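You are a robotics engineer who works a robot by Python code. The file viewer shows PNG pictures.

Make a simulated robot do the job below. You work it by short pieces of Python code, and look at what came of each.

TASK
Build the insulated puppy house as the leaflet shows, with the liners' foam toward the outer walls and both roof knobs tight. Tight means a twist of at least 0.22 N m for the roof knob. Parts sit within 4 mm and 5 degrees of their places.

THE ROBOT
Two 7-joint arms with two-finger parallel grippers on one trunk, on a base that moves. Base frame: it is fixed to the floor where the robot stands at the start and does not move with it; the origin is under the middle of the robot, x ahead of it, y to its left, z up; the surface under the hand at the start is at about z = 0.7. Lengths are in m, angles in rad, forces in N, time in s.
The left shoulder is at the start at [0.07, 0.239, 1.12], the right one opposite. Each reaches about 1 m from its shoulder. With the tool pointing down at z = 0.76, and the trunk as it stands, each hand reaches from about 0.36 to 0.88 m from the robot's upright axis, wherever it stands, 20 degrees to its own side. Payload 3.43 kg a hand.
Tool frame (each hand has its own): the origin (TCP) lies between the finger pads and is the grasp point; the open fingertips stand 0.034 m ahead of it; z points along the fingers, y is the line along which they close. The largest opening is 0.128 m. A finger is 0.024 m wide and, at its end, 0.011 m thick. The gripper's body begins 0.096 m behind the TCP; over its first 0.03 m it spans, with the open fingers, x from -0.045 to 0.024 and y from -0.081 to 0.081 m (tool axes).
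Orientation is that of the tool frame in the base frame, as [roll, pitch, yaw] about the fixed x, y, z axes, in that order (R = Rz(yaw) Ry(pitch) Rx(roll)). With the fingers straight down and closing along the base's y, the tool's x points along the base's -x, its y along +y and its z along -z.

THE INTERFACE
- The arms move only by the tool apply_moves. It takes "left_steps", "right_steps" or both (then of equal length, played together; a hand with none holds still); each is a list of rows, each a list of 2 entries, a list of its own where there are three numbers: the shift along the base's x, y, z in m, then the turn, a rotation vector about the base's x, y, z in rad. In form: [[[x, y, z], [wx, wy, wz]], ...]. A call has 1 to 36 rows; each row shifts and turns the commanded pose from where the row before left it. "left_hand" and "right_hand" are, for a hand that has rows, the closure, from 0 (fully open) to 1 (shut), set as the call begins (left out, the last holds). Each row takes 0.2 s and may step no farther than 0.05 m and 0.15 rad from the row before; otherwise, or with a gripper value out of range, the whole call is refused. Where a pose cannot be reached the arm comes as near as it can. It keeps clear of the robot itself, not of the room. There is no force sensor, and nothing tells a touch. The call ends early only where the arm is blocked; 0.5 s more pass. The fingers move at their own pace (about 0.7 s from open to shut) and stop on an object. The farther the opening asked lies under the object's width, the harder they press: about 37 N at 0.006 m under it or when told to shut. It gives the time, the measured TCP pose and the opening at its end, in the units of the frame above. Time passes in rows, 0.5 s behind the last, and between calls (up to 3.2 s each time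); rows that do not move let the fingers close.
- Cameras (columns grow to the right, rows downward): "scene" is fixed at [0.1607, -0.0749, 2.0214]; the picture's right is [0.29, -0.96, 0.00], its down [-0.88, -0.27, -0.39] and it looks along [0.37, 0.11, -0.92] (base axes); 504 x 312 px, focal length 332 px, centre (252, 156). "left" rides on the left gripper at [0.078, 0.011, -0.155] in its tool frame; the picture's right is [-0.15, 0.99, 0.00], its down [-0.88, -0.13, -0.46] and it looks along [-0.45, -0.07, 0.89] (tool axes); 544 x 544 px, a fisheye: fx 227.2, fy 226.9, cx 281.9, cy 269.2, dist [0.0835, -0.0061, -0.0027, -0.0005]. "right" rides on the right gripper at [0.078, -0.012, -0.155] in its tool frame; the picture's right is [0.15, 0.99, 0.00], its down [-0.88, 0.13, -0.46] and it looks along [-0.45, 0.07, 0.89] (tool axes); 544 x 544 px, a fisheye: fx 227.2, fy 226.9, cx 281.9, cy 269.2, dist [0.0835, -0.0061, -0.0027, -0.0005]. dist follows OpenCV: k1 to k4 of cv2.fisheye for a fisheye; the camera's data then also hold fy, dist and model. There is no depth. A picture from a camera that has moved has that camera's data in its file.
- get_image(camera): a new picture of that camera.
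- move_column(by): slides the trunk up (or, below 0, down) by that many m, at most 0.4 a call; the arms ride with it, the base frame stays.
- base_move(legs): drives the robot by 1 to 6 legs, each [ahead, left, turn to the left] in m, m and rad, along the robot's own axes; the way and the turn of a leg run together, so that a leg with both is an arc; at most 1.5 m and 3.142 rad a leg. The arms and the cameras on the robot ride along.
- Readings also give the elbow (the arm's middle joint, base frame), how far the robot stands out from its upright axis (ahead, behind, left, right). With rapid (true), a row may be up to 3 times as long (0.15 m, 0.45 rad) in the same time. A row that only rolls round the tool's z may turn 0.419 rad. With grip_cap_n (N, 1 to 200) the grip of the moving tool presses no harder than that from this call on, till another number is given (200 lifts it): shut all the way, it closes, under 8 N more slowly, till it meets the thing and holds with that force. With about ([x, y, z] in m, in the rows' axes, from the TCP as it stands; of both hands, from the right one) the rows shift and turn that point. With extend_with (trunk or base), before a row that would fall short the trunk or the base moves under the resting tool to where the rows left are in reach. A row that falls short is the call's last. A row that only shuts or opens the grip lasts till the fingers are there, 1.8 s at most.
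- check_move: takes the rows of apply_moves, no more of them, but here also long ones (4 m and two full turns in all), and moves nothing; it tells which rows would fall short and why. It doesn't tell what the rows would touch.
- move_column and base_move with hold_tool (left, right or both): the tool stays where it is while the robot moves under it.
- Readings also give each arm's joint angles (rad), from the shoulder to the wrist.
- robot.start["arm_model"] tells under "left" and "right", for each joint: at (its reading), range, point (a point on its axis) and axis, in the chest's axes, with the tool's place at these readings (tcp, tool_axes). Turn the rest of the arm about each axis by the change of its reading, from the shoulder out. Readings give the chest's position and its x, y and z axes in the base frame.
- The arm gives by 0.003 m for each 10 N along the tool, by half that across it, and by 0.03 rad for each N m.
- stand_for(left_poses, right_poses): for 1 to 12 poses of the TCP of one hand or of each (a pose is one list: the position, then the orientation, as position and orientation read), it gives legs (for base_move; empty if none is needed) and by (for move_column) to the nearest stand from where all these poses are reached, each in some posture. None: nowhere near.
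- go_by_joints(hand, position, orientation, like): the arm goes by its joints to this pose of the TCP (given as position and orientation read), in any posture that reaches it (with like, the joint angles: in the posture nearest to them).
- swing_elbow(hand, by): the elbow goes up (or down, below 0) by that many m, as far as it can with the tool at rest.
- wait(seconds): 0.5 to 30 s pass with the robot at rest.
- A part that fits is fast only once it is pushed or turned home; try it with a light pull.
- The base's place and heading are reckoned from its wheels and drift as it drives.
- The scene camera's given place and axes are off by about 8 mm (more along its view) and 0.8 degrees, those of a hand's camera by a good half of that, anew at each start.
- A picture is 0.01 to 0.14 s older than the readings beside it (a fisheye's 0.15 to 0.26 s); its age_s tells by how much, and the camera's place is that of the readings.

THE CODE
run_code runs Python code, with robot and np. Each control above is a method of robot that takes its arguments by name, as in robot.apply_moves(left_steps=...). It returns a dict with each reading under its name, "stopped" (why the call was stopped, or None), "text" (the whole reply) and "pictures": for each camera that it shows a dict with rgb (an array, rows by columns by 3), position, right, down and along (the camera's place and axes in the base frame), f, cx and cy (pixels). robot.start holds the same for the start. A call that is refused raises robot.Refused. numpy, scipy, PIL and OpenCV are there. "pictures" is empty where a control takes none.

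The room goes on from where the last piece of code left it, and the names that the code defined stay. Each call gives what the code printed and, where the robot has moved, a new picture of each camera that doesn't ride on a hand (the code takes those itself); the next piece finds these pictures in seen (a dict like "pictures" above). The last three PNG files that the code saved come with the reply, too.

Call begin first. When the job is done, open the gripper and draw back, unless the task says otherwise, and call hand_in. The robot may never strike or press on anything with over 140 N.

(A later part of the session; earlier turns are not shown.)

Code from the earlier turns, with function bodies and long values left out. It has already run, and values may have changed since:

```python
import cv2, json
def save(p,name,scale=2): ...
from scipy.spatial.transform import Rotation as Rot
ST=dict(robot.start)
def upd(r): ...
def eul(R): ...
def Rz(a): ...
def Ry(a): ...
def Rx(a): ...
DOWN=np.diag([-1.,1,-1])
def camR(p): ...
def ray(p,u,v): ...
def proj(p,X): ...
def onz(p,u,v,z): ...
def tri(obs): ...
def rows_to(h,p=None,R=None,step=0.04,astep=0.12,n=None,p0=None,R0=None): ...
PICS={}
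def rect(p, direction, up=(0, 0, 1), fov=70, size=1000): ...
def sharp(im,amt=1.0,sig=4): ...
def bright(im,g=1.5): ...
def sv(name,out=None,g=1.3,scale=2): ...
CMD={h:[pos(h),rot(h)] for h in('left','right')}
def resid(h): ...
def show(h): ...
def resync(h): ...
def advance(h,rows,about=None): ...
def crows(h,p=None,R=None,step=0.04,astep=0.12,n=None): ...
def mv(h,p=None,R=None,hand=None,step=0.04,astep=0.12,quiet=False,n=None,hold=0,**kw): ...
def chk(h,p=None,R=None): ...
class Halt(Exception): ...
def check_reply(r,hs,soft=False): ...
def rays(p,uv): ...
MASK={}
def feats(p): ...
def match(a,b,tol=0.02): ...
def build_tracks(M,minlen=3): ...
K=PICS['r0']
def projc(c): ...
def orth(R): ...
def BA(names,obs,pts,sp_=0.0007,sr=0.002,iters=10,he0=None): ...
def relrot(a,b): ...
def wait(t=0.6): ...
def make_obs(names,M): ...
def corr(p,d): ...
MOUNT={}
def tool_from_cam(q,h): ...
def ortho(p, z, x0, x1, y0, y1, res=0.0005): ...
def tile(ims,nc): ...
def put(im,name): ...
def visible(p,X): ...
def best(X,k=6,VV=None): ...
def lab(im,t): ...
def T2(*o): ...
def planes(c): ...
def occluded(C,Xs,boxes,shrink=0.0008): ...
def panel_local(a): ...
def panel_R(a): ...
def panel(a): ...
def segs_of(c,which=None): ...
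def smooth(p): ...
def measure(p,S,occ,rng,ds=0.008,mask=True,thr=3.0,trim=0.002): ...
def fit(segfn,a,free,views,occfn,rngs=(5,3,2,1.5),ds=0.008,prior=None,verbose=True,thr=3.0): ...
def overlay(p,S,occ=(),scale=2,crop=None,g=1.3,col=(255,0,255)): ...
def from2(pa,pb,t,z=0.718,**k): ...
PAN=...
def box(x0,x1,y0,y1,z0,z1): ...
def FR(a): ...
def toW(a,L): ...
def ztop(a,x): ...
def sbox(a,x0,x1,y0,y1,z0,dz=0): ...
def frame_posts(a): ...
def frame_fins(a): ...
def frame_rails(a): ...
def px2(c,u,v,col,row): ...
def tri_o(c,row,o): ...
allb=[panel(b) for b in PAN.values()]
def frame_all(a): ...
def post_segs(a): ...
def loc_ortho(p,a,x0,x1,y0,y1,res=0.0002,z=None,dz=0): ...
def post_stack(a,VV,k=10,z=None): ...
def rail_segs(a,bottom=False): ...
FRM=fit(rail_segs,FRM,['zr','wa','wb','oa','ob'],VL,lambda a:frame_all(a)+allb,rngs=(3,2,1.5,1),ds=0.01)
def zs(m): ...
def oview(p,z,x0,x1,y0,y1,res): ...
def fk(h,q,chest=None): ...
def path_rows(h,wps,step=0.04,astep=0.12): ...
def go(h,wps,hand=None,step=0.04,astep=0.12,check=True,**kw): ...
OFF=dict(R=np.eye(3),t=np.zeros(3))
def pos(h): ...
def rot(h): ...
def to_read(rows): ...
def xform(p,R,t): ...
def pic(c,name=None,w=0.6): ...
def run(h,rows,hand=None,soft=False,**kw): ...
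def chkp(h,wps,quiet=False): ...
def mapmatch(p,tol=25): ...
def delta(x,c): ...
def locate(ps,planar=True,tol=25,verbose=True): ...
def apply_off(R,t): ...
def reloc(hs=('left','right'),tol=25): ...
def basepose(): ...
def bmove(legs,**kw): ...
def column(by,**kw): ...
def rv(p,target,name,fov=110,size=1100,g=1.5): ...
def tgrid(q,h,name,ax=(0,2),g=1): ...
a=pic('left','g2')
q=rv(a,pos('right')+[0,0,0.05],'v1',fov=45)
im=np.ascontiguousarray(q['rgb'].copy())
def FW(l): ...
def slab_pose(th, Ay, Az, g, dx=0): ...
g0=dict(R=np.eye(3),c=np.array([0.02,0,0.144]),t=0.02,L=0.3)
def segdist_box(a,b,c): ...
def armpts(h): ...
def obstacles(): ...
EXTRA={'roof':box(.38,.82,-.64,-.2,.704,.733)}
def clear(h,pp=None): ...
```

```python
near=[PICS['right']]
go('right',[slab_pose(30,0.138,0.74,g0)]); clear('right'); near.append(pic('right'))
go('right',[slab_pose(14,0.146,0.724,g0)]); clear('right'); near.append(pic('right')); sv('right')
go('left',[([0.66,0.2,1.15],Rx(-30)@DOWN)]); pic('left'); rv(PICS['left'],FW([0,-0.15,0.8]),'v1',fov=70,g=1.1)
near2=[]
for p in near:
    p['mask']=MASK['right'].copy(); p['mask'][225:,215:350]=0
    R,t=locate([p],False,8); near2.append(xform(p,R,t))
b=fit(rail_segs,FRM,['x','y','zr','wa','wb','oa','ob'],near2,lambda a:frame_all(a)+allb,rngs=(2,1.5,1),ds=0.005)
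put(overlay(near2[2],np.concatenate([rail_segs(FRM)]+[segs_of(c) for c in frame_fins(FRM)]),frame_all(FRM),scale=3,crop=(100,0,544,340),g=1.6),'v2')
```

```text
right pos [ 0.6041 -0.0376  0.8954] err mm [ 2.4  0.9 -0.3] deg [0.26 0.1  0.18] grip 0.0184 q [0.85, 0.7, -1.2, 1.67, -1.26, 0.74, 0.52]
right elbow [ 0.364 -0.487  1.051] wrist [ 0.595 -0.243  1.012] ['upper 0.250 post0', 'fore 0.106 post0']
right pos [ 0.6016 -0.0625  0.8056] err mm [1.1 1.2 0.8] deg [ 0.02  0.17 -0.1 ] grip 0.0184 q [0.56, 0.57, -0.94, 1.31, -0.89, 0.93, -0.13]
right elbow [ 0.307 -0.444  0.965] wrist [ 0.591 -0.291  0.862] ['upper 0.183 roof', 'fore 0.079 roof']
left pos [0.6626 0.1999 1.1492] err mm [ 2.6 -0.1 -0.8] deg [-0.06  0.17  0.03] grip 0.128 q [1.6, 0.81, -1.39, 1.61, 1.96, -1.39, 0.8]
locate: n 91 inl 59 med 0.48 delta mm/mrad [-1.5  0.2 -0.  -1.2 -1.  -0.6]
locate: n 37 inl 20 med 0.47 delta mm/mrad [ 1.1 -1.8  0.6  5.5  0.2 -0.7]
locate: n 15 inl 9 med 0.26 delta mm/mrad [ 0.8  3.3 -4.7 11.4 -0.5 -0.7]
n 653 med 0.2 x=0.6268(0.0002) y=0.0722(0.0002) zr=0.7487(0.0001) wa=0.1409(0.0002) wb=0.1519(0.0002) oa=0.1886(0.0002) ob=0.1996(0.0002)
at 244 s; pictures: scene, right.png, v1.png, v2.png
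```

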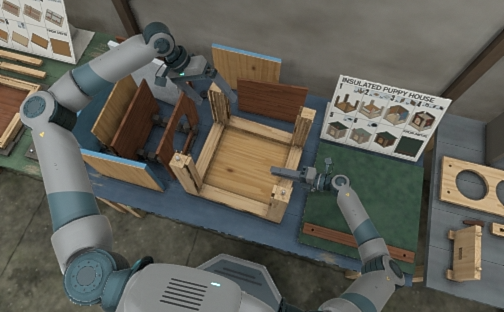

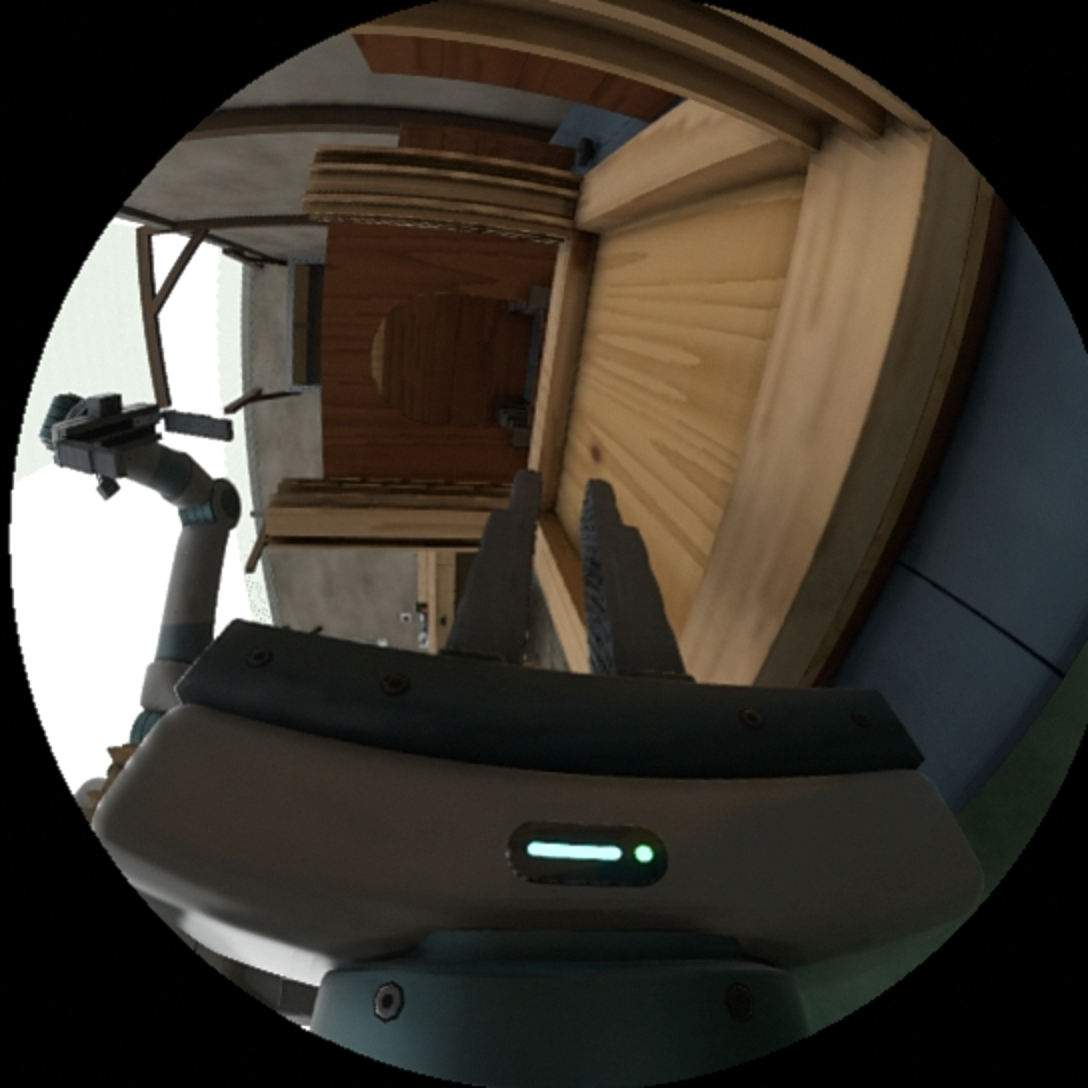

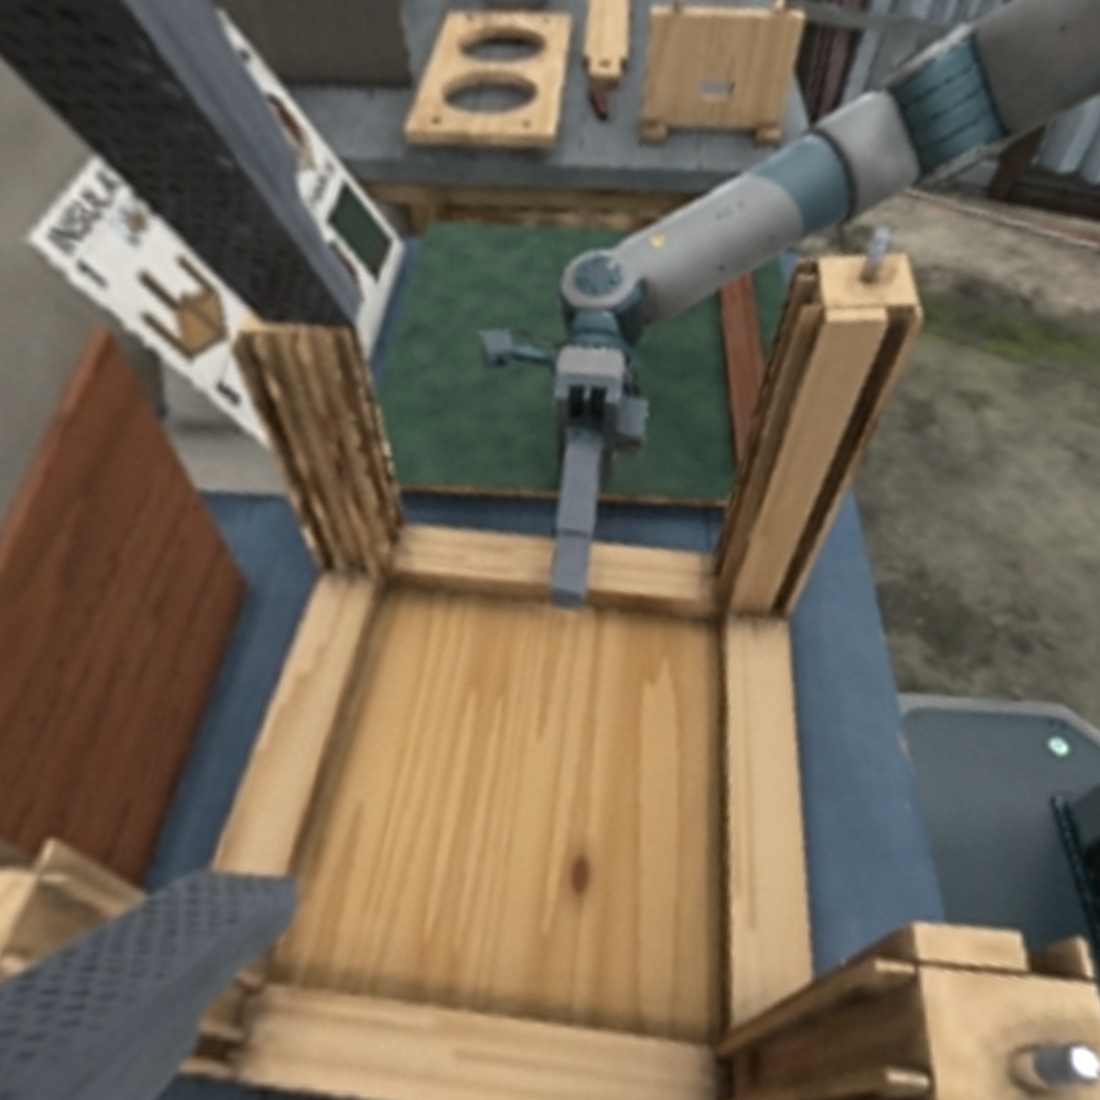

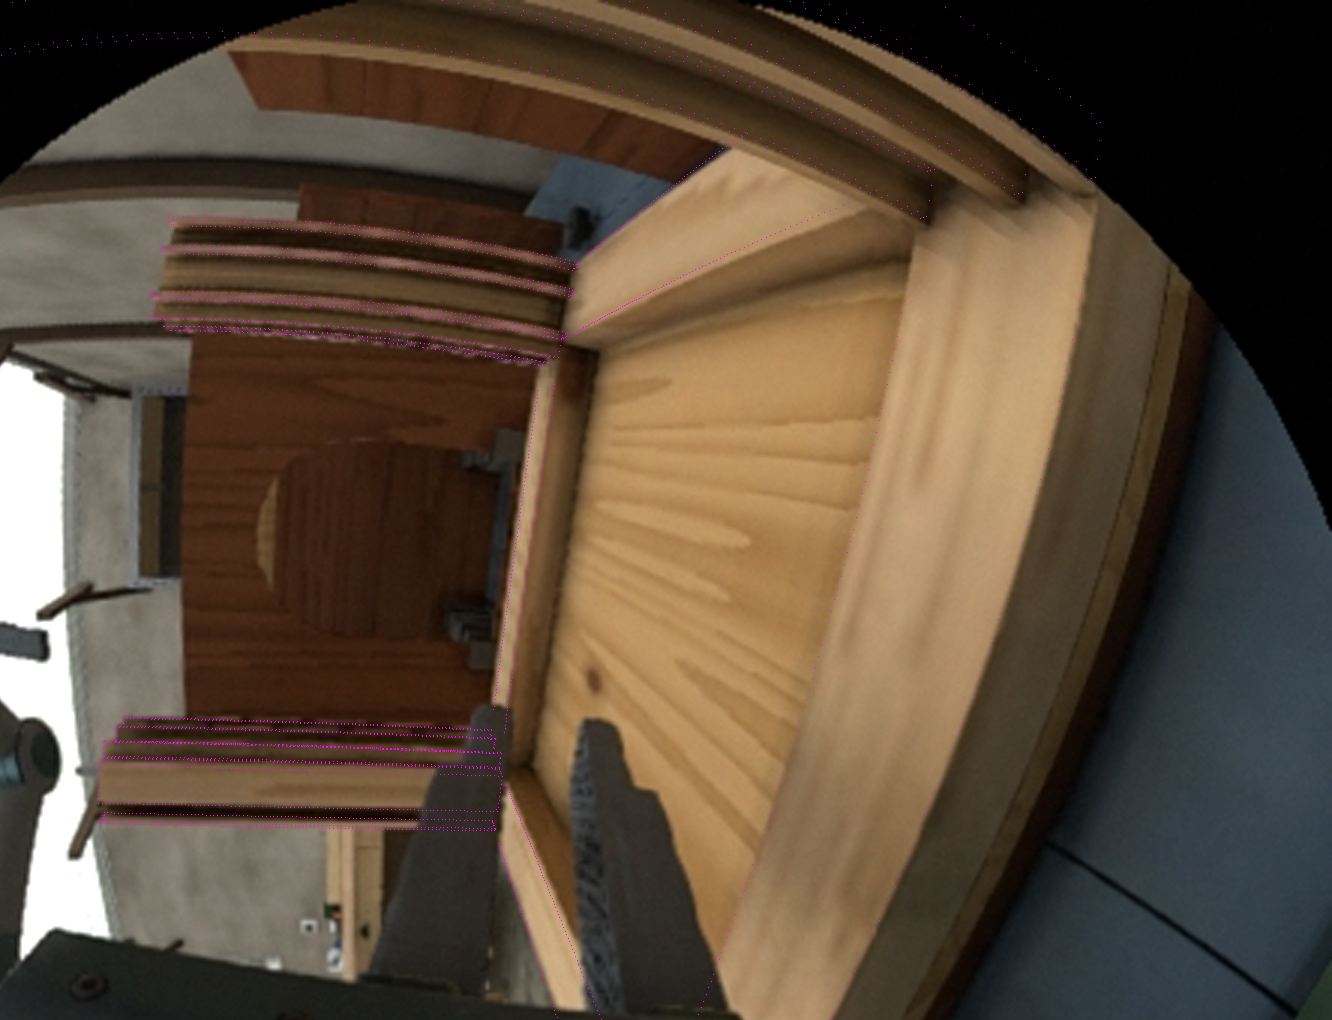

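```python
FRM.update(wa=0.1418,wb=0.1518)
go('left',[([0.45,0.45,1.17],DOWN)])
go('right',[slab_pose(30,0.138,0.74,g0),slab_pose(45,0.115,0.78,g0),slab_pose(65,0.08,0.82,g0),slab_pose(90,0.0,0.88,g0)])
go('right',[([0.55,-0.1,1.17],Rz(-135)@DOWN)],hand=0.5)
column(0.15)
def drive(x,y,th):
    b=basepose(); d=np.array([x,y])-b[:2]; c_,s_=np.cos(b[2]),np.sin(b[2]); l=np.array([c_*d[0]+s_*d[1],-s_*d[0]+c_*d[1]]); dth=np.radians(th)-b[2]
    legs=[]
    if np.linalg.norm(l)>0.004: legs.append([float(l[0]),float(l[1]),0.])
    if abs(dth)>0.01: legs.append([0.,0.,float(dth)])
    return bmove(legs)
drive(-0.01,0.55,35)
show('left');show('right')
ps=reloc(('right',))
sv('right')
```

```text
left pos [0.4518 0.4499 1.1681] err mm [ 1.8 -0.1 -1.9] deg [-0.21 -0.06  0.14] grip 0.128 q [1.74, 1.36, -1.36, 2.13, 1.8, -1.87, 0.8]
right pos [0.6077 0.0847 1.1731] err mm [ 0.6  1.7 -0.9] deg [0.1  0.17 0.01] grip 0.0184 q [1.78, 0.09, -1.52, 1.45, -1.37, 1.66, 1.43]
right pos [ 0.5505 -0.0993  1.17  ] err mm [0.5 0.7 0. ] deg [ 0.1  -0.23  0.1 ] grip 0.0635 q [1.74, 0.53, -1.42, 1.93, -1.36, 1.74, 0.65]
chest [0.0238, 0.0003, 1.4233] [-0.904, 0.036]
base [-0.0086  0.5555  0.6041] stands out [0.601, 0.299, 0.729, 0.498]
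left pos [0.0986 1.1694 1.3191] err mm [0. 0. 0.] deg [0. 0. 0.] grip 0.128 q [1.74, 1.36, -1.36, 2.13, 1.81, -1.87, 0.8]
right pos [0.4912 0.7726 1.3204] err mm [0. 0. 0.] deg [0. 0. 0.] grip 0.0635 q [1.74, 0.53, -1.42, 1.93, -1.35, 1.74, 0.65]
locate: n 79 inl 75 med 0.27 delta mm/mrad [ 7.  -3.   0.   0.   0.   7.5]
locate: n 79 inl 76 med 0.25 delta mm/mrad [ 1.  -0.4 -3.1  0.8  1.2  0.8]
at 261 s; pictures: scene, right.png
```

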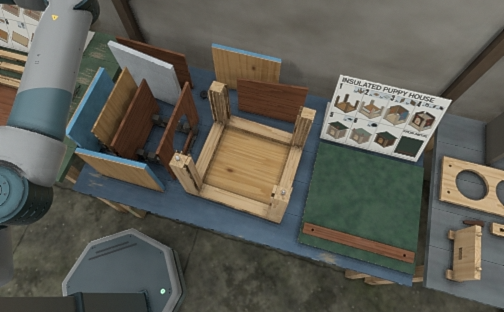

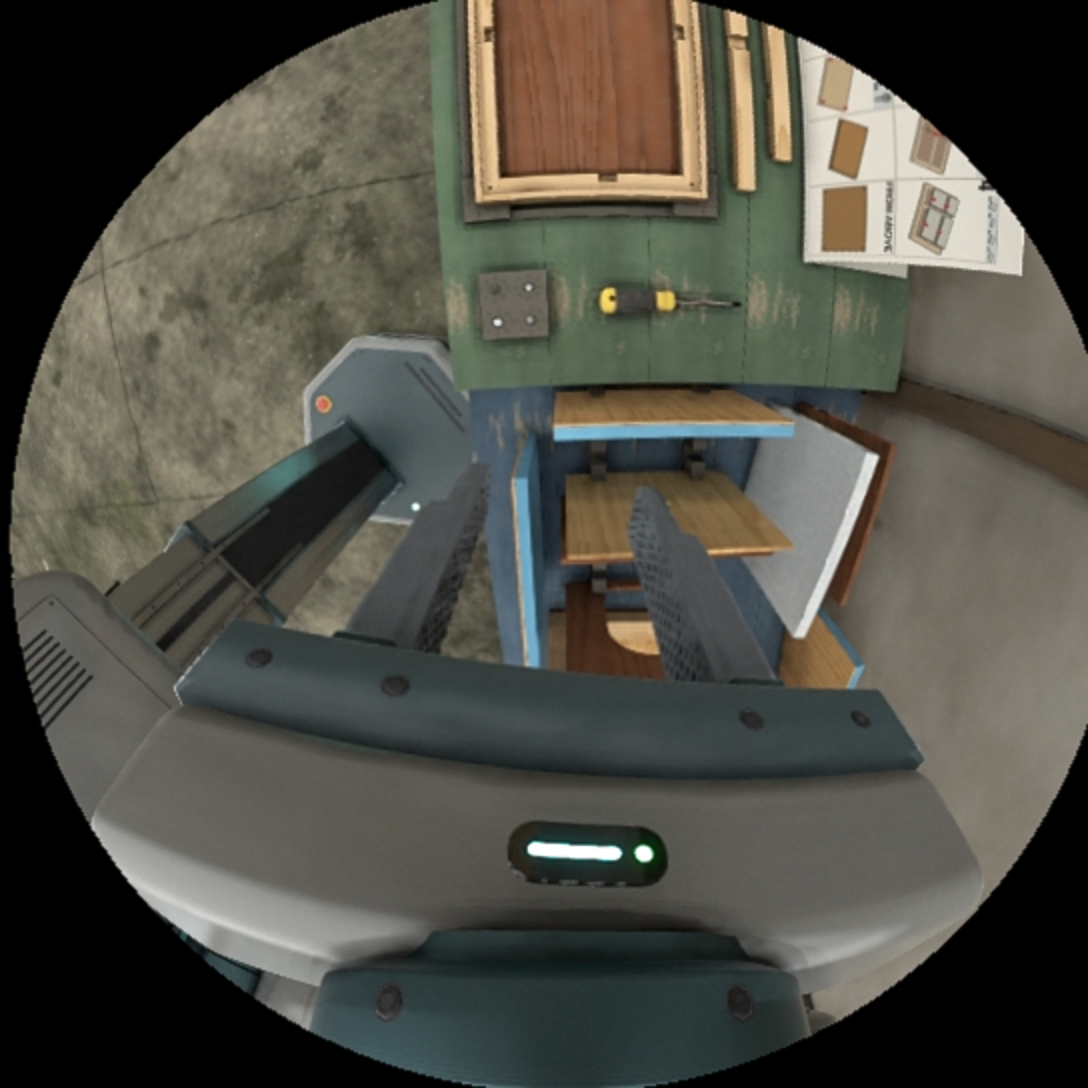

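```python
BODY={}
for h,poly in [('right',[(0,430),(45,405),(80,350),(78,330),(95,300),(125,303),(200,320),(300,333),(440,338),(456,345),(465,380),(495,435),(544,450),(544,544),(0,544)]),('left',[(0,470),(62,432),(90,378),(108,338),(190,337),(300,328),(400,313),(470,297),(492,312),(502,345),(544,388),(544,544),(0,544)])]:
    m=np.zeros((544,544),np.uint8); cv2.circle(m,(282,269),270,255,-1); cv2.fillPoly(m,[np.array(poly)],0); BODY[h]=m
def camtool(h):
    p=dict(K); t_,R_=MOUNT[h]; p['position']=t_; p['right'],p['down'],p['along']=R_.T; p['hand']=h; return p
def fingers_local(w):
    out=[]
    for s_ in(-1,1):
        y=sorted((s_*w/2,s_*(w/2+.0115))); out.append(box(-.012,.012,*y,-.01,.034))
        y=sorted((s_*w/2,s_*(w/2+.0165))); out.append(box(-.0125,.0125,*y,-.096,-.01))
    return out
def fill_box(m,p,c,val=0):
    S=segs_of(c); Xs=(S[:,0,None]+(S[:,1]-S[:,0])[:,None]*np.linspace(0,1,12)[None,:,None]).reshape(-1,3)
    cv2.fillConvexPoly(m,cv2.convexHull(np.round(proj(p,Xs)).astype(np.int32)),val)
def gmask(h,w):
    m=BODY[h].copy(); p=camtool(h)
    for c in fingers_local(w+0.001): fill_box(m,p,c)
    return cv2.erode(m,np.ones((7,7),np.uint8))
_pic3=pic
def pic(c,name=None,w=0.6):
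    p=_pic3(c,name,w)
    if c!='scene': p['mask']=gmask(c,p['grip'])
    return p
def tool_of(p): return tool_from_cam(p,p['hand'])
def closure(w): return float(np.clip(1-w/0.128,0,1))
def others(k): return [panel(b) for j,b in PAN.items() if j!=k]+frame_posts(FRM)+frame_rails(FRM)
def fitpanel(k,ps,free=('x','y','yaw'),rngs=(6,4,2.5,1.5),which=None,**kw):
    oc=others(k); return fit(lambda a:segs_of(panel(a),which),PAN[k],list(free),ps,lambda a:[panel(a)]+oc,rngs=rngs,ds=0.005,**kw)
def grasp_pose(a,s,depth,flip):
    # s: place along the panel's width; depth: fingertips below the top edge there; flip: tool x against the panel's u
    Rp=panel_R(a); top=a['h']+a.get('dh',0)*s/a['w']
    p=np.array([a['x'],a['y'],a['z']])+Rp@[s,0,top-depth+0.034]
    R=Rp@(np.diag([-1.,1,-1]) if flip else np.diag([1.,-1,-1]))
    return p,R
PAN['foam'].update(z=0.7035,h=0.298,dh=0,lean=0,tip=0,t=0.02,w=0.28)
gp,gR=grasp_pose(PAN['foam'],-0.02,0.04,False); print(gp,gR)
go('right',[(gp+[0,0,0.2],gR),(gp+[0,0,0.085],gR)],hand=closure(0.06)); clear('right')
p=pic('right'); locate([p],False,10); locate([p],True,10)
a=fitpanel('foam',[p],('x','y','yaw','h'))
print(PAN['foam'])
im=overlay(p,segs_of(panel(a)),[panel(a)]); im[cv2.resize(p['mask'],None,fx=2,fy=2)==0]//=2; put(im,'v1')
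```

```text
[0.8392 0.5446 0.9955] [[ 0.1487  0.9889  0.    ]
 [ 0.9889 -0.1487  0.    ]
 [ 0.      0.     -1.    ]]
right pos [0.8398 0.5422 1.0781] err mm [ 0.7 -2.5 -2.4] deg [-0.03  0.16 -0.28] grip 0.0597 q [1.37, 0.9, -1.52, 1.2, -1.65, 1.42, -0.51]
right elbow [0.61  0.299 1.366] wrist [0.84  0.541 1.314] ['upper 0.261 post1', 'fore 0.261 floor']
locate: n 6 inl 6 med 0.06 delta mm/mrad [-13.9  35.3 -41.1 -20.8  16.9   5.2]
locate: n 6 inl 6 med 0.14 delta mm/mrad [-9.5  0.6  0.   0.   0.   1. ]
n 285 med 0.18 x=0.8482(0.0001) y=0.5644(0.0003) yaw=81.3351(0.0350) h=0.2975(0.0007)
{'x': 0.8421494506036318, 'y': 0.5644205581331768, 'z': 0.7035, 'yaw': 81.44686109544082, 'w': 0.28, 't': 0.02, 'h': 0.298, 'dh': 0, 'lean': 0, 'tip': 0}
at 265 s; pictures: scene, v1.png
```

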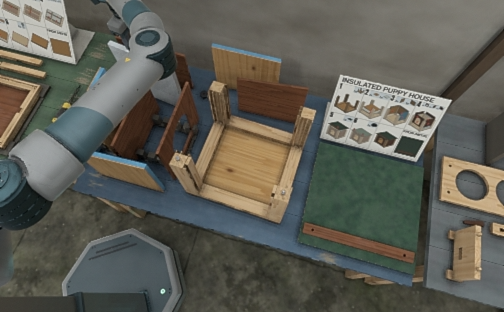

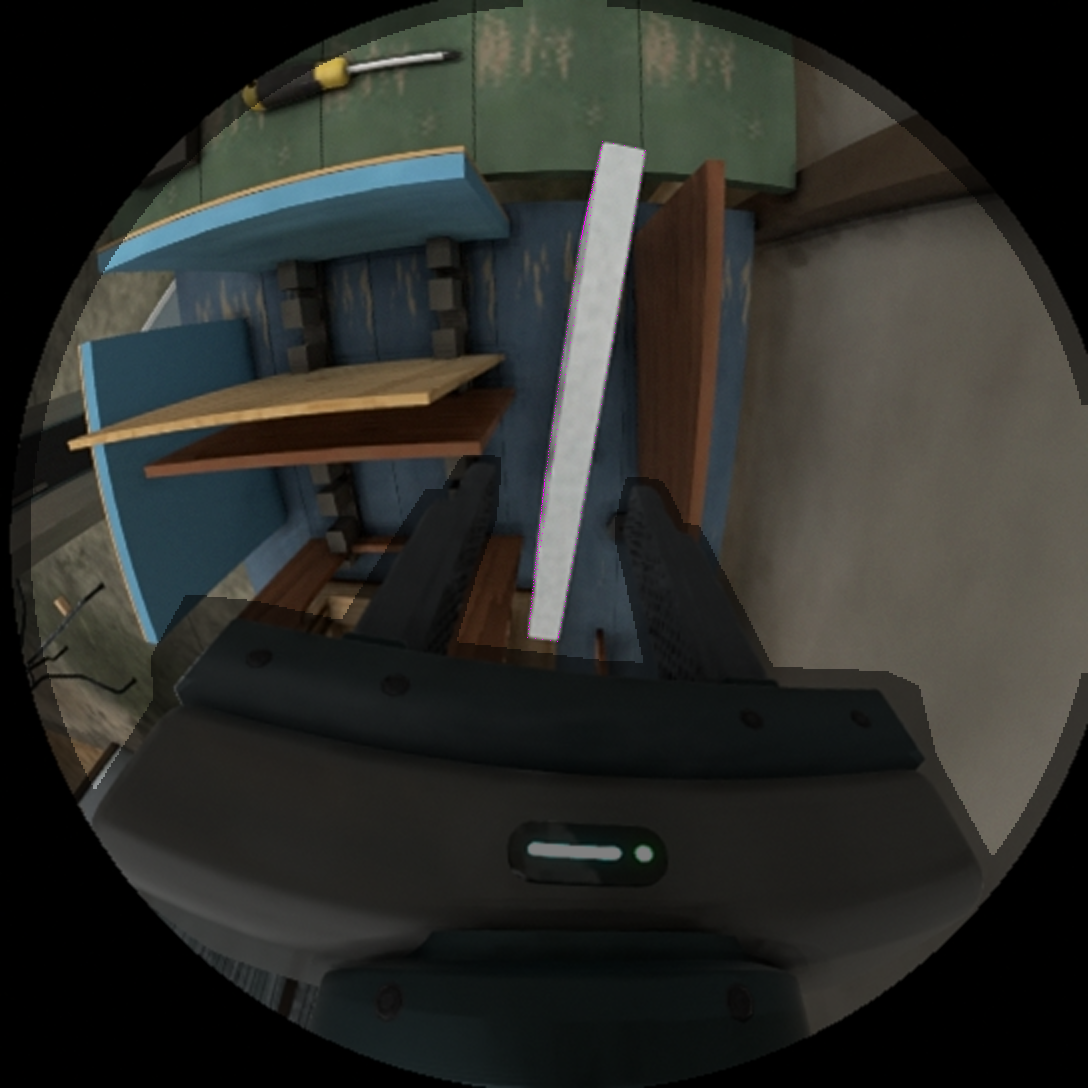

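```python
STATIC=lambda:[panel(b) for b in PAN.values()]
def scene_segs(skip=()):
    S=[segs_of(panel(b),[4,5,6,7,8,9,10,11]) for k,b in PAN.items() if k not in skip]
    S+=[post_segs(FRM),rail_segs(FRM)]
    return np.concatenate(S)
def eloc(ps,free='tx ty rz',rngs=(6,4,2.5,1.5),extra=(),verbose=True,c=None,prior=None):
    S=scene_segs(); occ=STATIC()+frame_posts(FRM)+frame_rails(FRM)+frame_fins(FRM)+list(extra)
    c=np.mean([p['position'] for p in ps],0)-[0,0,0.2] if c is None else c
    def T(a): return delta(np.array([a[k] for k in('tx','ty','tz','rx','ry','rz')])/1000,c)
    def sf(a): R,t=T(a); return S@R.T+t
    def of(a): R,t=T(a); return [o@R.T+t for o in occ]
    a=fit(sf,dict(tx=0,ty=0,tz=0,rx=0,ry=0,rz=0),free.split(),ps,of,rngs=rngs,ds=0.008,verbose=verbose,prior=prior)
    R,t=T(a); return R.T,-R.T@t
ALL6='tx ty tz rx ry rz'
R,t=eloc([p]); apply_off(R,t); p=xform(p,R,t); eloc([p],ALL6,(2,1.5))
a=fitpanel('foam',[p],('x','y','yaw','h'))
show('right')
```

```text
n 887 med 0.23 tx=6.0592(0.0734) ty=-0.3858(0.1057) rz=-1.0732(0.4069)
n 890 med 0.16 tx=0.1018(0.1212) ty=-0.3424(0.1214) tz=-1.2928(0.2556) rx=4.0676(0.7686) ry=-0.0413(0.7593) rz=0.3878(0.3848)
n 285 med 0.17 x=0.8422(0.0001) y=0.5648(0.0003) yaw=81.3918(0.0351) h=0.2976(0.0006)
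right pos [0.8342 0.543  1.0784] err mm [ 1.  -2.1 -2.1] deg [-0.02  0.27 -0.28] grip 0.0597 q [1.37, 0.9, -1.52, 1.19, -1.65, 1.42, -0.51]
at 265 s; pictures: none, as the robot has not moved
```

```python
def grip(h,w=None,c=None,cap=None,n=4):
    kw={} if cap is None else dict(grip_cap_n=cap)
    r=run(h,[[[0,0,0],[0,0,0]]]*n,hand=closure(w) if c is None else c,**kw); print('grip',ST[h+'_grip_width']); return r
def fix(h,p,R,meas=None,gain=1.0,gr=1.0,quiet=False):
    # shift the command by the difference between target and measured pose
    mp,mR=(pos(h),rot(h)) if meas is None else meas
    d=(np.array(p)-mp)*gain; w=Rot.from_matrix(R@mR.T).as_rotvec()*gr
    assert np.linalg.norm(d)<0.015 and np.linalg.norm(w)<0.06,(d,w)
    r=run(h,[[d.tolist(),w.tolist()]])
    if not quiet: print('fix',(d*1000).round(1),(w*1000).round(1),'-> now',((pos(h)-p)*1000).round(1),(Rot.from_matrix(rot(h)@R.T).as_rotvec()*1000).round(1))
def rel(h,d,step=0.02,**kw):
    return mv(h,CMD[h][0]+np.array(d,float),step=step,**kw)
def in_tool(a,p):
    tp,tR=tool_of(p); Rp=panel_R(a); top=np.array([a['x'],a['y'],a['z']])+Rp@[0,0,a['h']]
    return tR.T@(top-tp),tR.T@Rp
mv('right',gp+[0,0,0.05],gR); fix('right',gp+[0,0,0.05],gR)
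rel('right',[0,0,-0.05])
p=pic('right'); a=fitpanel('foam',[p],('x','y','yaw','h'),(3,2,1.5)); c_,R_=in_tool(a,p); print(c_*1000,R_)
put(overlay(p,segs_of(panel(a)),[panel(a)]),'v1')
```

```text
right pos [0.8389 0.5438 1.0429] err mm [-0.3 -0.8 -2.6] deg [-0.02  0.27 -0.22] grip 0.0597 q [1.32, 0.87, -1.52, 1.12, -1.65, 1.37, -0.55]
fix [0.3 0.8 2.6] [ 0.3 -4.7  3.9] -> now [1.  0.4 0.9] [ 1.4 -3.8  3.1]
right pos [0.8392 0.5438 0.9966] err mm [-0.3 -1.6 -1.5] deg [ 0.07  0.11 -0.04] grip 0.0597 q [1.25, 0.83, -1.53, 1.06, -1.67, 1.29, -0.58]
n 252 med 0.16 x=0.8400(0.0001) y=0.5651(0.0004) yaw=81.4761(0.0301) h=0.3004(0.0006)
[19.9525 -1.302  -6.4233] [[ 1.      0.0064  0.0024]
 [ 0.0064 -1.      0.0041]
 [ 0.0025 -0.0041 -1.    ]]
at 269 s; pictures: scene, v1.png
```

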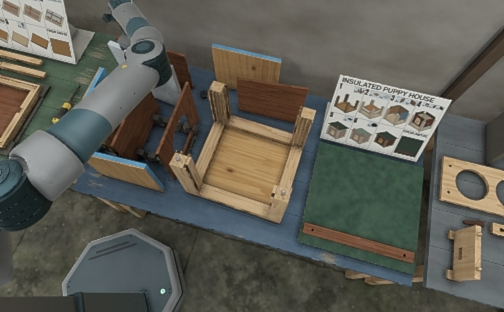

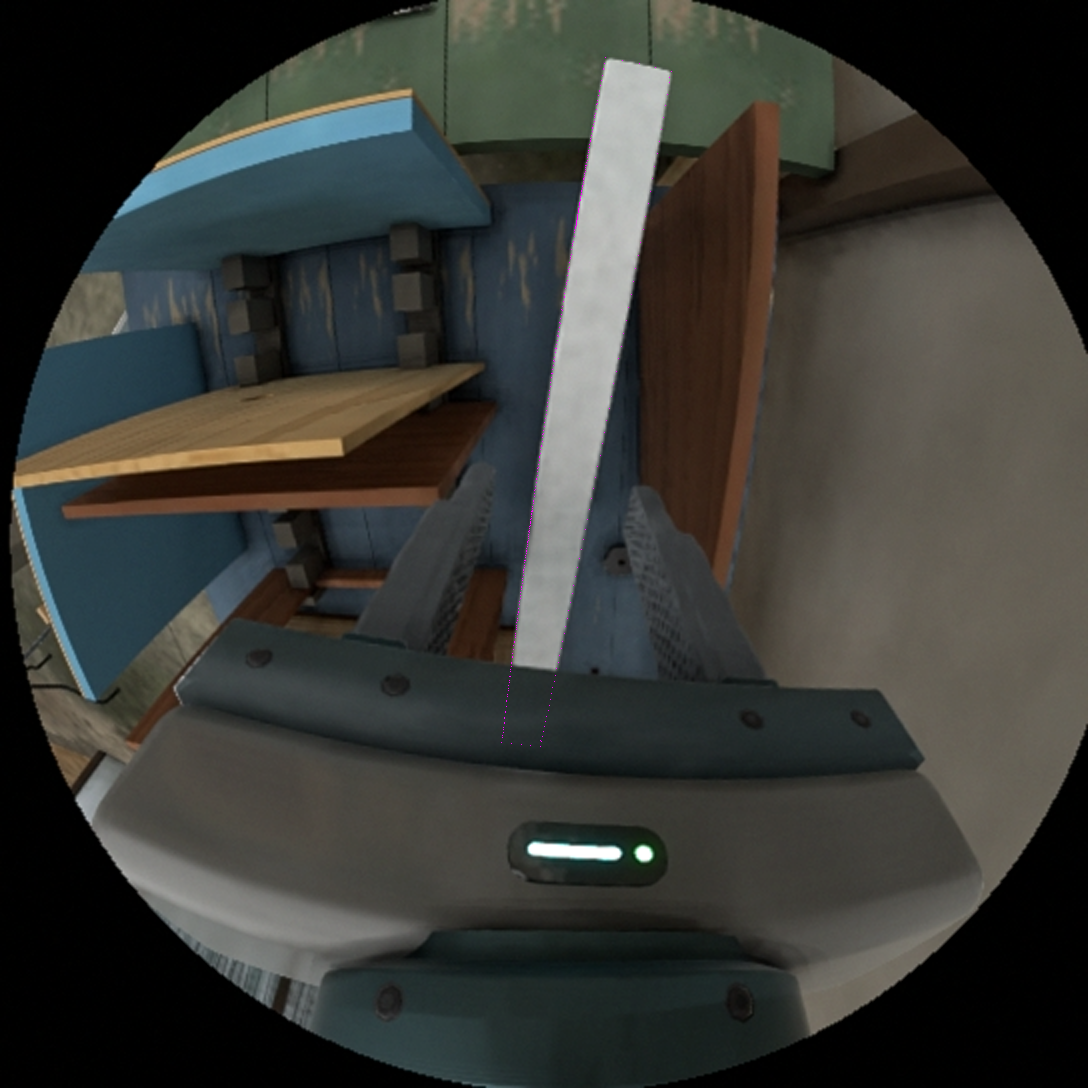

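```python
rel('right',rot('right')@[0,-0.001,0])
grip('right',w=0.03,cap=25,n=3); grip('right',c=1,n=6)
p0=pic('right')
rel('right',[0,0,0.02],step=0.005)
p=pic('right'); 
d=np.abs(p['rgb'].astype(int)-p0['rgb']).sum(2); sv('right')
chkp('right',[(CMD['right'][0]+[0,0,0.36],None),([0.6,0.7,1.38],None)])
```

```text
right pos [0.8385 0.5454 0.9964] err mm [ 0.  -0.2 -1.7] deg [ 0.18  0.03 -0.04] grip 0.0597 q [1.25, 0.83, -1.53, 1.06, -1.67, 1.29, -0.57]
grip 0.0303
grip 0.0188
right pos [0.8395 0.5446 1.016 ] err mm [ 1.  -1.  -2.1] deg [-0.13 -0.1   0.13] grip 0.0188 q [1.28, 0.85, -1.52, 1.09, -1.67, 1.32, -0.56]
every row is in reach
at 275 s; pictures: scene, right.png
```

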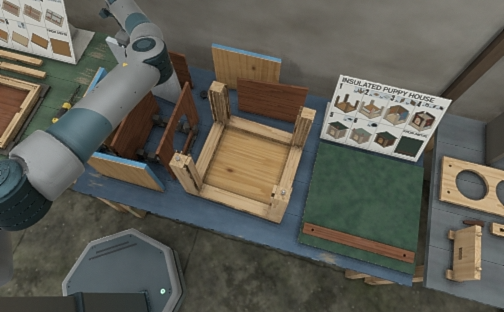

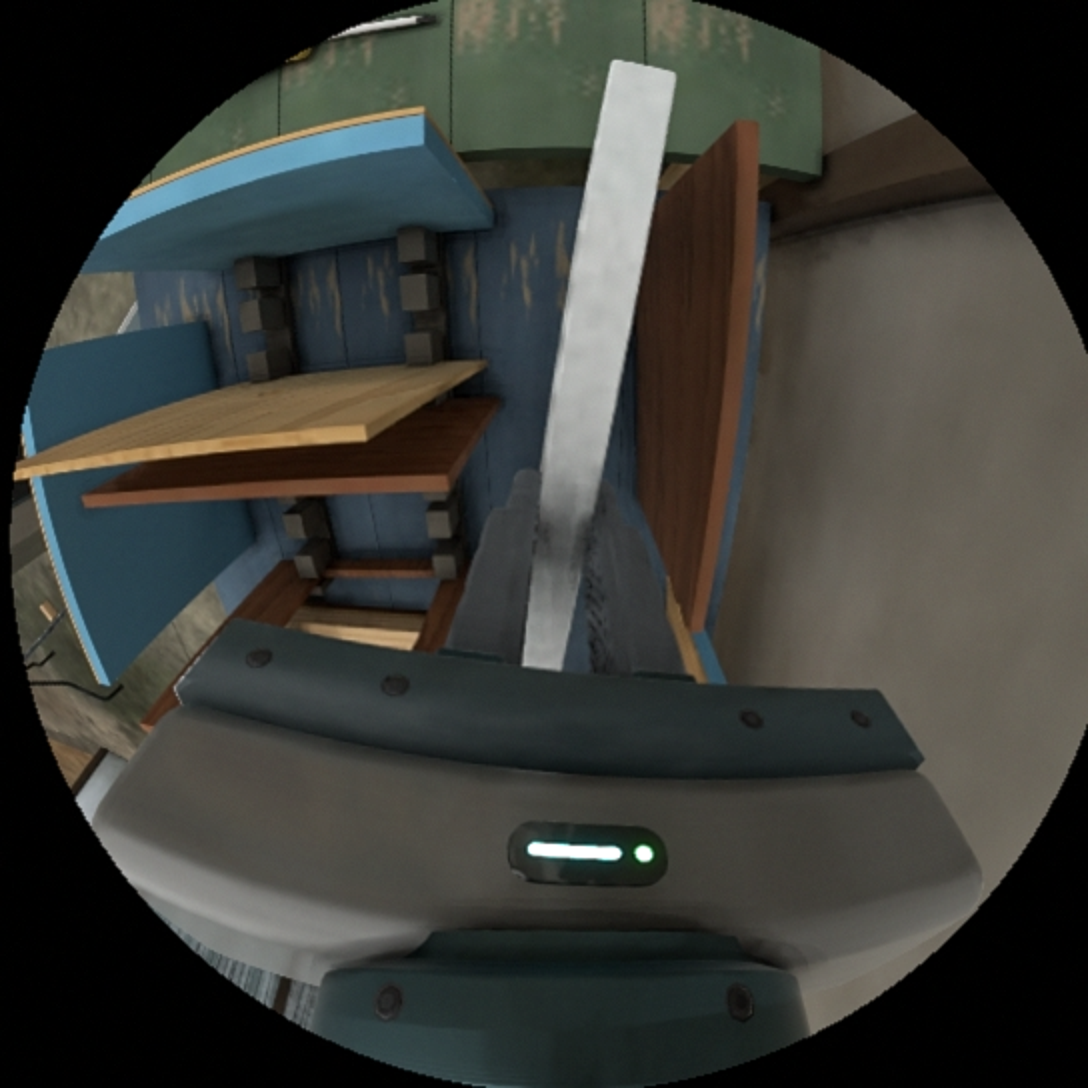

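```python
held=PAN.pop('foam')
go('right',[(CMD['right'][0]+[0,0,0.38],None)],step=0.025); clear('right')
b=basepose(); Rb=Rz(np.degrees(b[2]))
go('right',[(Rb@[0.6,-0.1,1.40]+[b[0],b[1],0],Rb@Rz(-150)@DOWN)],step=0.03)
b=basepose(); bmove([[0,0,-float(b[2])]]); drive(0.02,0,0)
p=pic('left'); sv('left'); show('left'); show('right')
```

```text
right pos [0.8382 0.545  1.3971] err mm [-0.3 -0.6 -1. ] deg [-0.13 -0.1   0.13] grip 0.0188 q [1.9, 0.82, -1.58, 1.03, -1.5, 1.88, -0.59]
right elbow [0.6   0.329 1.524] wrist [0.837 0.544 1.633] ['upper 0.342 post1', 'fore 0.433 post1']
right pos [0.5378 0.8079 1.398 ] err mm [ 0.1 -1.4 -2. ] deg [-0.06 -0.13  0.02] grip 0.0188 q [1.96, 0.45, -1.58, 1.61, -1.21, 1.71, 0.66]
base [-0.0096  0.5497  0.0047] stands out [0.683, 0.299, 0.731, 0.462]
base [ 0.0186 -0.0028 -0.0033] stands out [0.683, 0.299, 0.729, 0.465]
left pos [0.4514 0.4429 1.3179] err mm [-1.3  2.1 -1.8] deg [-0.11  0.    0.  ] grip 0.128 q [1.76, 1.36, -1.38, 2.13, 1.81, -1.86, 0.8]
right pos [ 0.6156 -0.1025  1.4001] err mm [1.2 1.1 0.6] deg [0. 0. 0.] grip 0.0188 q [1.96, 0.45, -1.58, 1.61, -1.21, 1.71, 0.66]
at 289 s; pictures: scene, left.png
```

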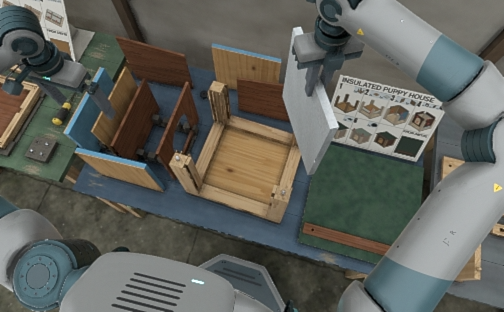

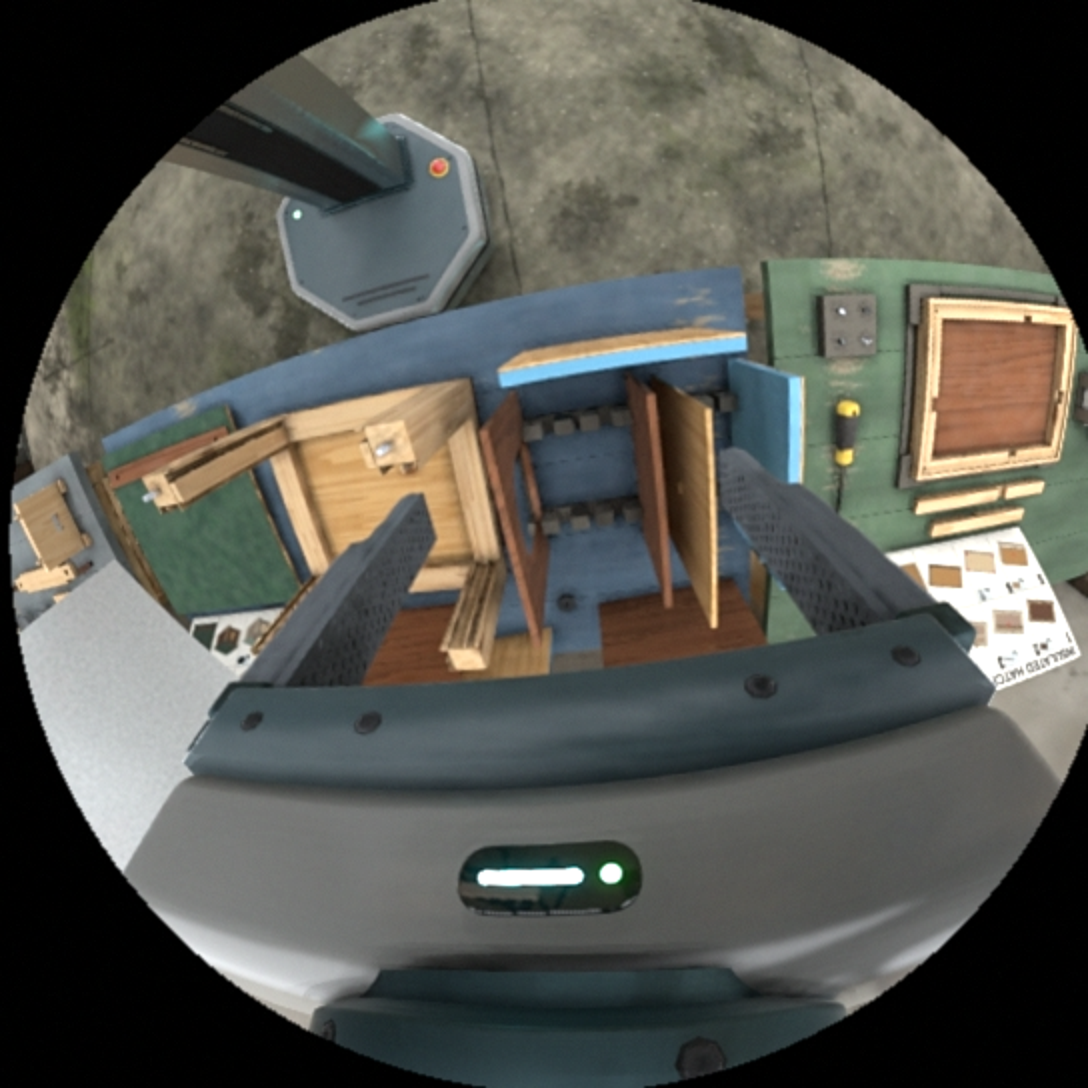

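```python
HELD={}
def held_local(g):
    w,t,L=g['w']/2,g['t']/2,g['L']/2; c=box(-w,w,-t,t,-L,L)
    c[:4,2]-=g.get('dh',0)*c[:4,0]/g['w']   # sloped top edge (top is at -z)
    return c@g['R'].T+g['c']
def held_box(h,pose=None):
    p,R=pose or (pos(h),rot(h)); return held_local(HELD[h])@R.T+p
def gripper_boxes(h,pose=None,w=None):
    p,R=pose or (pos(h),rot(h)); w=ST[h+'_grip_width'] if w is None else w
    return [c@R.T+p for c in fingers_local(w)+[box(-.045,.026,-.067,.067,-.15,-.094),box(-.04,.04,-.04,.04,-.28,-.15),box(.04,.097,-.03,.03,-.188,-.157)]]
def limb_box(a,b,r_):
    d=b-a; L=np.linalg.norm(d); R=Rot.align_vectors([d/L],[[0,0,1]])[0].as_matrix(); return box(-r_,r_,-r_,r_,-r_,L+r_)@R.T+a
def robot_occ(cam):
    o='left' if cam=='right' else 'right'; pp=armpts(o)
    return [held_box(h) for h in HELD]+gripper_boxes(o)+[limb_box(pp[3],pp[5],.05),limb_box(pp[1],pp[3],.06)]
def reloc2(hs=('left','right'),sift_=True,rngs=(4,2.5,1.5)):
    ps=[pic(h,w=0.6 if i==0 else 0) for i,h in enumerate(hs)]
    if sift_:
        R,t=locate(ps,tol=25); apply_off(R,t); ps=[xform(p,R,t) for p in ps]
    R,t=eloc(ps,rngs=rngs,extra=[held_box(h) for h in HELD]); apply_off(R,t); ps=[xform(p,R,t) for p in ps]
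    for h,p in zip(hs,ps): PICS[h]=p; eloc([p],ALL6,(2,1.5),extra=robot_occ(h))
    return ps
HELD['right']=dict(R=np.eye(3),c=np.array([0.02,0,0.1436]),t=0.02,L=0.3,w=0.28)
g=HELD['right']
go('right',[slab_pose(90,-0.02,1.10,g)],step=0.03)
ps=reloc2()
go('right',[slab_pose(90,-0.02,1.0,g)],step=0.03)
go('left',[([0.5,0.42,1.33],Rx(-20)@DOWN)])
column(-0.13)
p=pic('left'); put(overlay(p,segs_of(held_box('right')),[held_box('right')]),'v1'); show('right')
```

```text
right pos [0.6054 0.0629 1.393 ] err mm [-0.9 -0.2 -0.6] deg [ 0.15  0.05 -0.13] grip 0.0188 q [1.99, 0.1, -1.63, 1.39, -1.16, 1.63, 1.34]
locate: n 553 inl 500 med 0.3 delta mm/mrad [-1.   4.8  0.   0.   0.  -5.1]
n 2245 med 0.17 tx=-1.0497(0.0823) ty=1.1332(0.0845) rz=-0.2394(0.2735)
n 1028 med 0.17 tx=0.4200(0.4490) ty=0.4875(0.3340) tz=1.4452(0.4161) rx=-0.3914(0.7631) ry=0.7142(1.2025) rz=-0.6026(0.4194)
n 1217 med 0.15 tx=-0.2925(0.5915) ty=0.5381(0.3747) tz=0.3118(0.2694) rx=-1.4309(0.6983) ry=-0.4933(1.1387) rz=0.4536(0.3600)
right pos [0.6071 0.0619 1.2919] err mm [ 0.8 -1.1 -1.7] deg [0.1  0.22 0.16] grip 0.0188 q [1.88, 0.13, -1.72, 1.51, -1.26, 1.48, 1.38]
left pos [0.4998 0.4202 1.3294] err mm [-0.2  0.2 -0.6] deg [-0.03 -0.11 -0.16] grip 0.128 q [1.68, 1.35, -1.34, 1.92, 2.0, -1.67, 0.66]
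chest [0.0179, 0.0033, 1.2936] [-0.775, 0.165]
right pos [0.607  0.0624 1.1625] err mm [ 0.1  0.1 -0.5] deg [0. 0. 0.] grip 0.0188 q [1.88, 0.13, -1.72, 1.51, -1.25, 1.48, 1.38]
at 298 s; pictures: scene, v1.png
```

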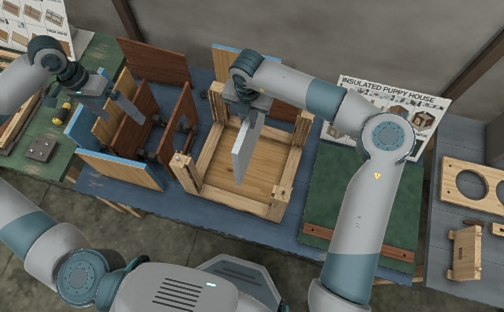

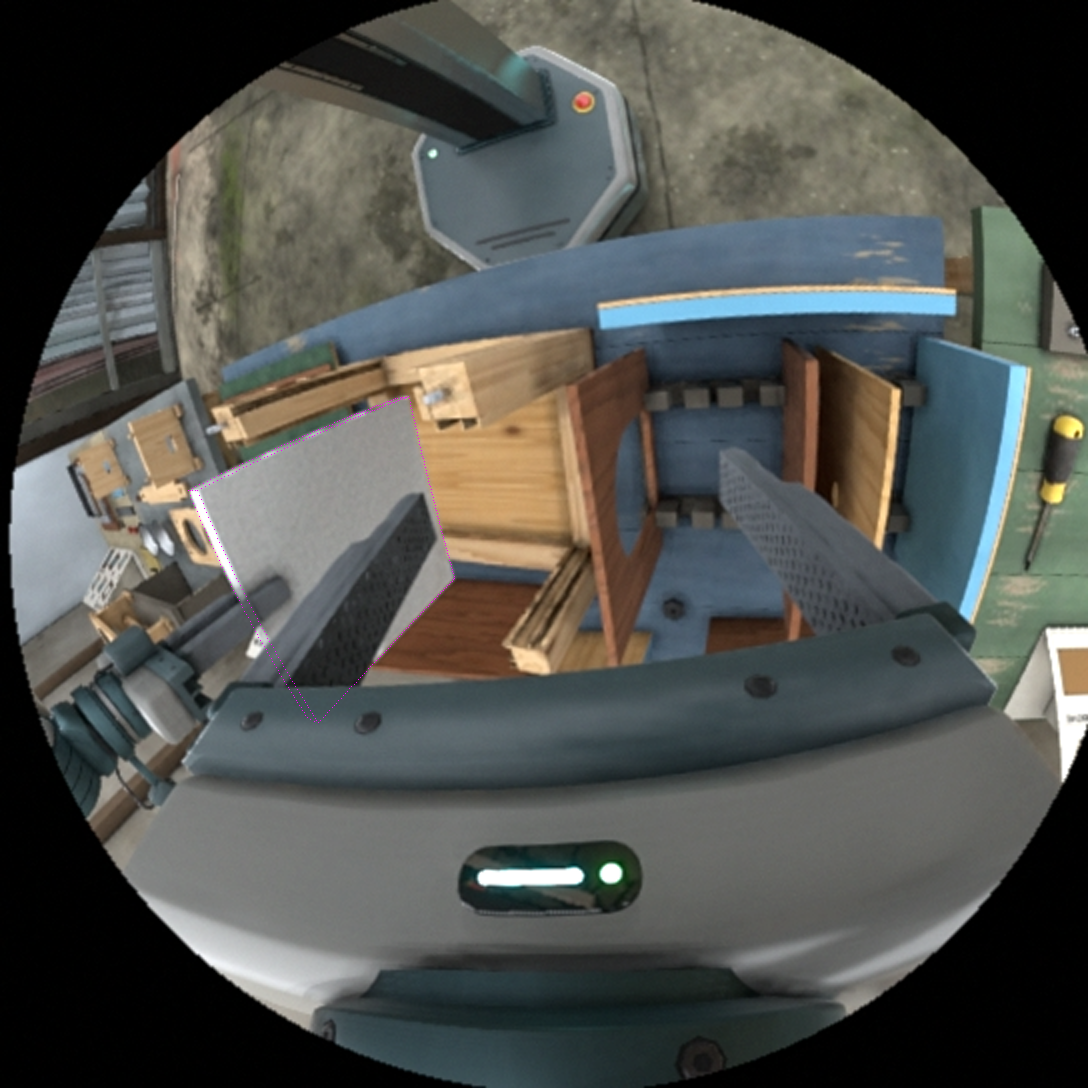

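```python
go('right',[slab_pose(90,0.02,0.83,g),slab_pose(78,0.05,0.815,g),slab_pose(65,0.08,0.8,g),slab_pose(55,0.095,0.79,g),slab_pose(45,0.11,0.78,g)],step=0.02,astep=0.07); clear('right')
go('left',[([0.60,0.3,1.16],DOWN),([0.68,0.18,1.12],DOWN)]); clear('left')
def look(cam,free6=ALL6):
    p=pic(cam); R,t=eloc([p],free6,(3,2,1.5),extra=robot_occ(cam),prior=dict(tx=3,ty=3,tz=3,rx=4,ry=4,rz=4)); q=xform(p,R,t); PICS[cam]=q; return q
def fit_held(h,ps,free='tx ty tz rx ry rz',rngs=(4,2.5,1.5),pose=None,which=None,prior=None):
    # pose of the held part in the world, from pictures
    g=HELD[h]; tp,tR=pose or (pos(h),rot(h)); L=held_local(g)
    def B(a):
        x=np.array([a[k] for k in('tx','ty','tz','rx','ry','rz')])/1000; R=Rot.from_rotvec(x[3:]).as_matrix(); return tp+tR@x[:3],tR@R
    def bx(a): p_,R_=B(a); return L@R_.T+p_
    occ=STATIC()+frame_posts(FRM)+frame_fins(FRM)+frame_rails(FRM)+gripper_boxes(h)[:5]
    a=fit(lambda a:segs_of(bx(a),which),dict(tx=0,ty=0,tz=0,rx=0,ry=0,rz=0),free.split(),ps,lambda a:[bx(a)]+occ,rngs=rngs,ds=0.004,prior=prior or dict(tx=4,ty=2,tz=4,rx=10,ry=30,rz=10))
    return B(a),bx(a)
def inF(Xw): return (np.asarray(Xw)-[FRM['x'],FRM['y'],0])@FR(FRM)
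pl=look('left'); pr=look('right')
vp,bx=fit_held('right',[pl,pr]); print(inF(bx)*1000)
put(overlay(pl,np.concatenate([segs_of(bx),rail_segs(FRM)]),[bx]+frame_all(FRM),g=1.0),'v1'); put(overlay(pr,np.concatenate([segs_of(bx),rail_segs(FRM)]),[bx]+frame_all(FRM)),'v2')
```

```text
right pos [ 0.6016 -0.0165  0.9924] err mm [-1.1  1.  -2.3] deg [-0.27  0.07 -0.58] grip 0.0188 q [1.34, 0.67, -1.6, 1.83, -1.43, 0.73, 1.04]
right elbow [ 0.433 -0.477  1.207] wrist [ 0.592 -0.183  1.16 ] ['upper 0.263 post0', 'fore 0.111 post0']
left pos [0.6799 0.1802 1.1204] err mm [-0.1  0.2  0.4] deg [0.03 0.   0.18] grip 0.128 q [1.64, 0.57, -1.5, 1.56, 1.62, -1.67, 1.0]
left elbow [0.471 0.443 1.321] wrist [0.679 0.179 1.356] ['upper 0.207 post1', 'fore 0.235 post1']
n 604 med 0.16 tx=-0.4021(0.3366) ty=0.1352(0.1528) tz=0.6380(0.1932) rx=-0.4291(0.5516) ry=0.1888(1.0401) rz=-2.2026(0.4373)
n 661 med 0.25 tx=0.1833(0.3413) ty=0.5550(0.1817) tz=-1.0497(0.3995) rx=-1.8898(0.8323) ry=-0.3010(0.8863) rz=-0.2958(0.6011)
n 514 med 0.2 tx=1.5206(0.1984) ty=0.7322(0.1206) tz=0.1890(0.1279) rx=1.8206(0.5112) ry=-0.0062(1.1081) rz=2.1771(0.9351)
[[-138.6554  -89.2195 1005.2423]
 [ 141.3275  -92.2257 1004.5317]
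 [ 141.1394 -106.4088  990.432 ]
 [-138.8435 -103.4026  991.1426]
 [-136.9247  122.2714  792.4782]
 [ 143.0583  119.2652  791.7676]
 [ 142.8702  105.0821  777.6678]
 [-137.1127  108.0883  778.3784]]
at 306 s; pictures: scene, v1.png, v2.png
```

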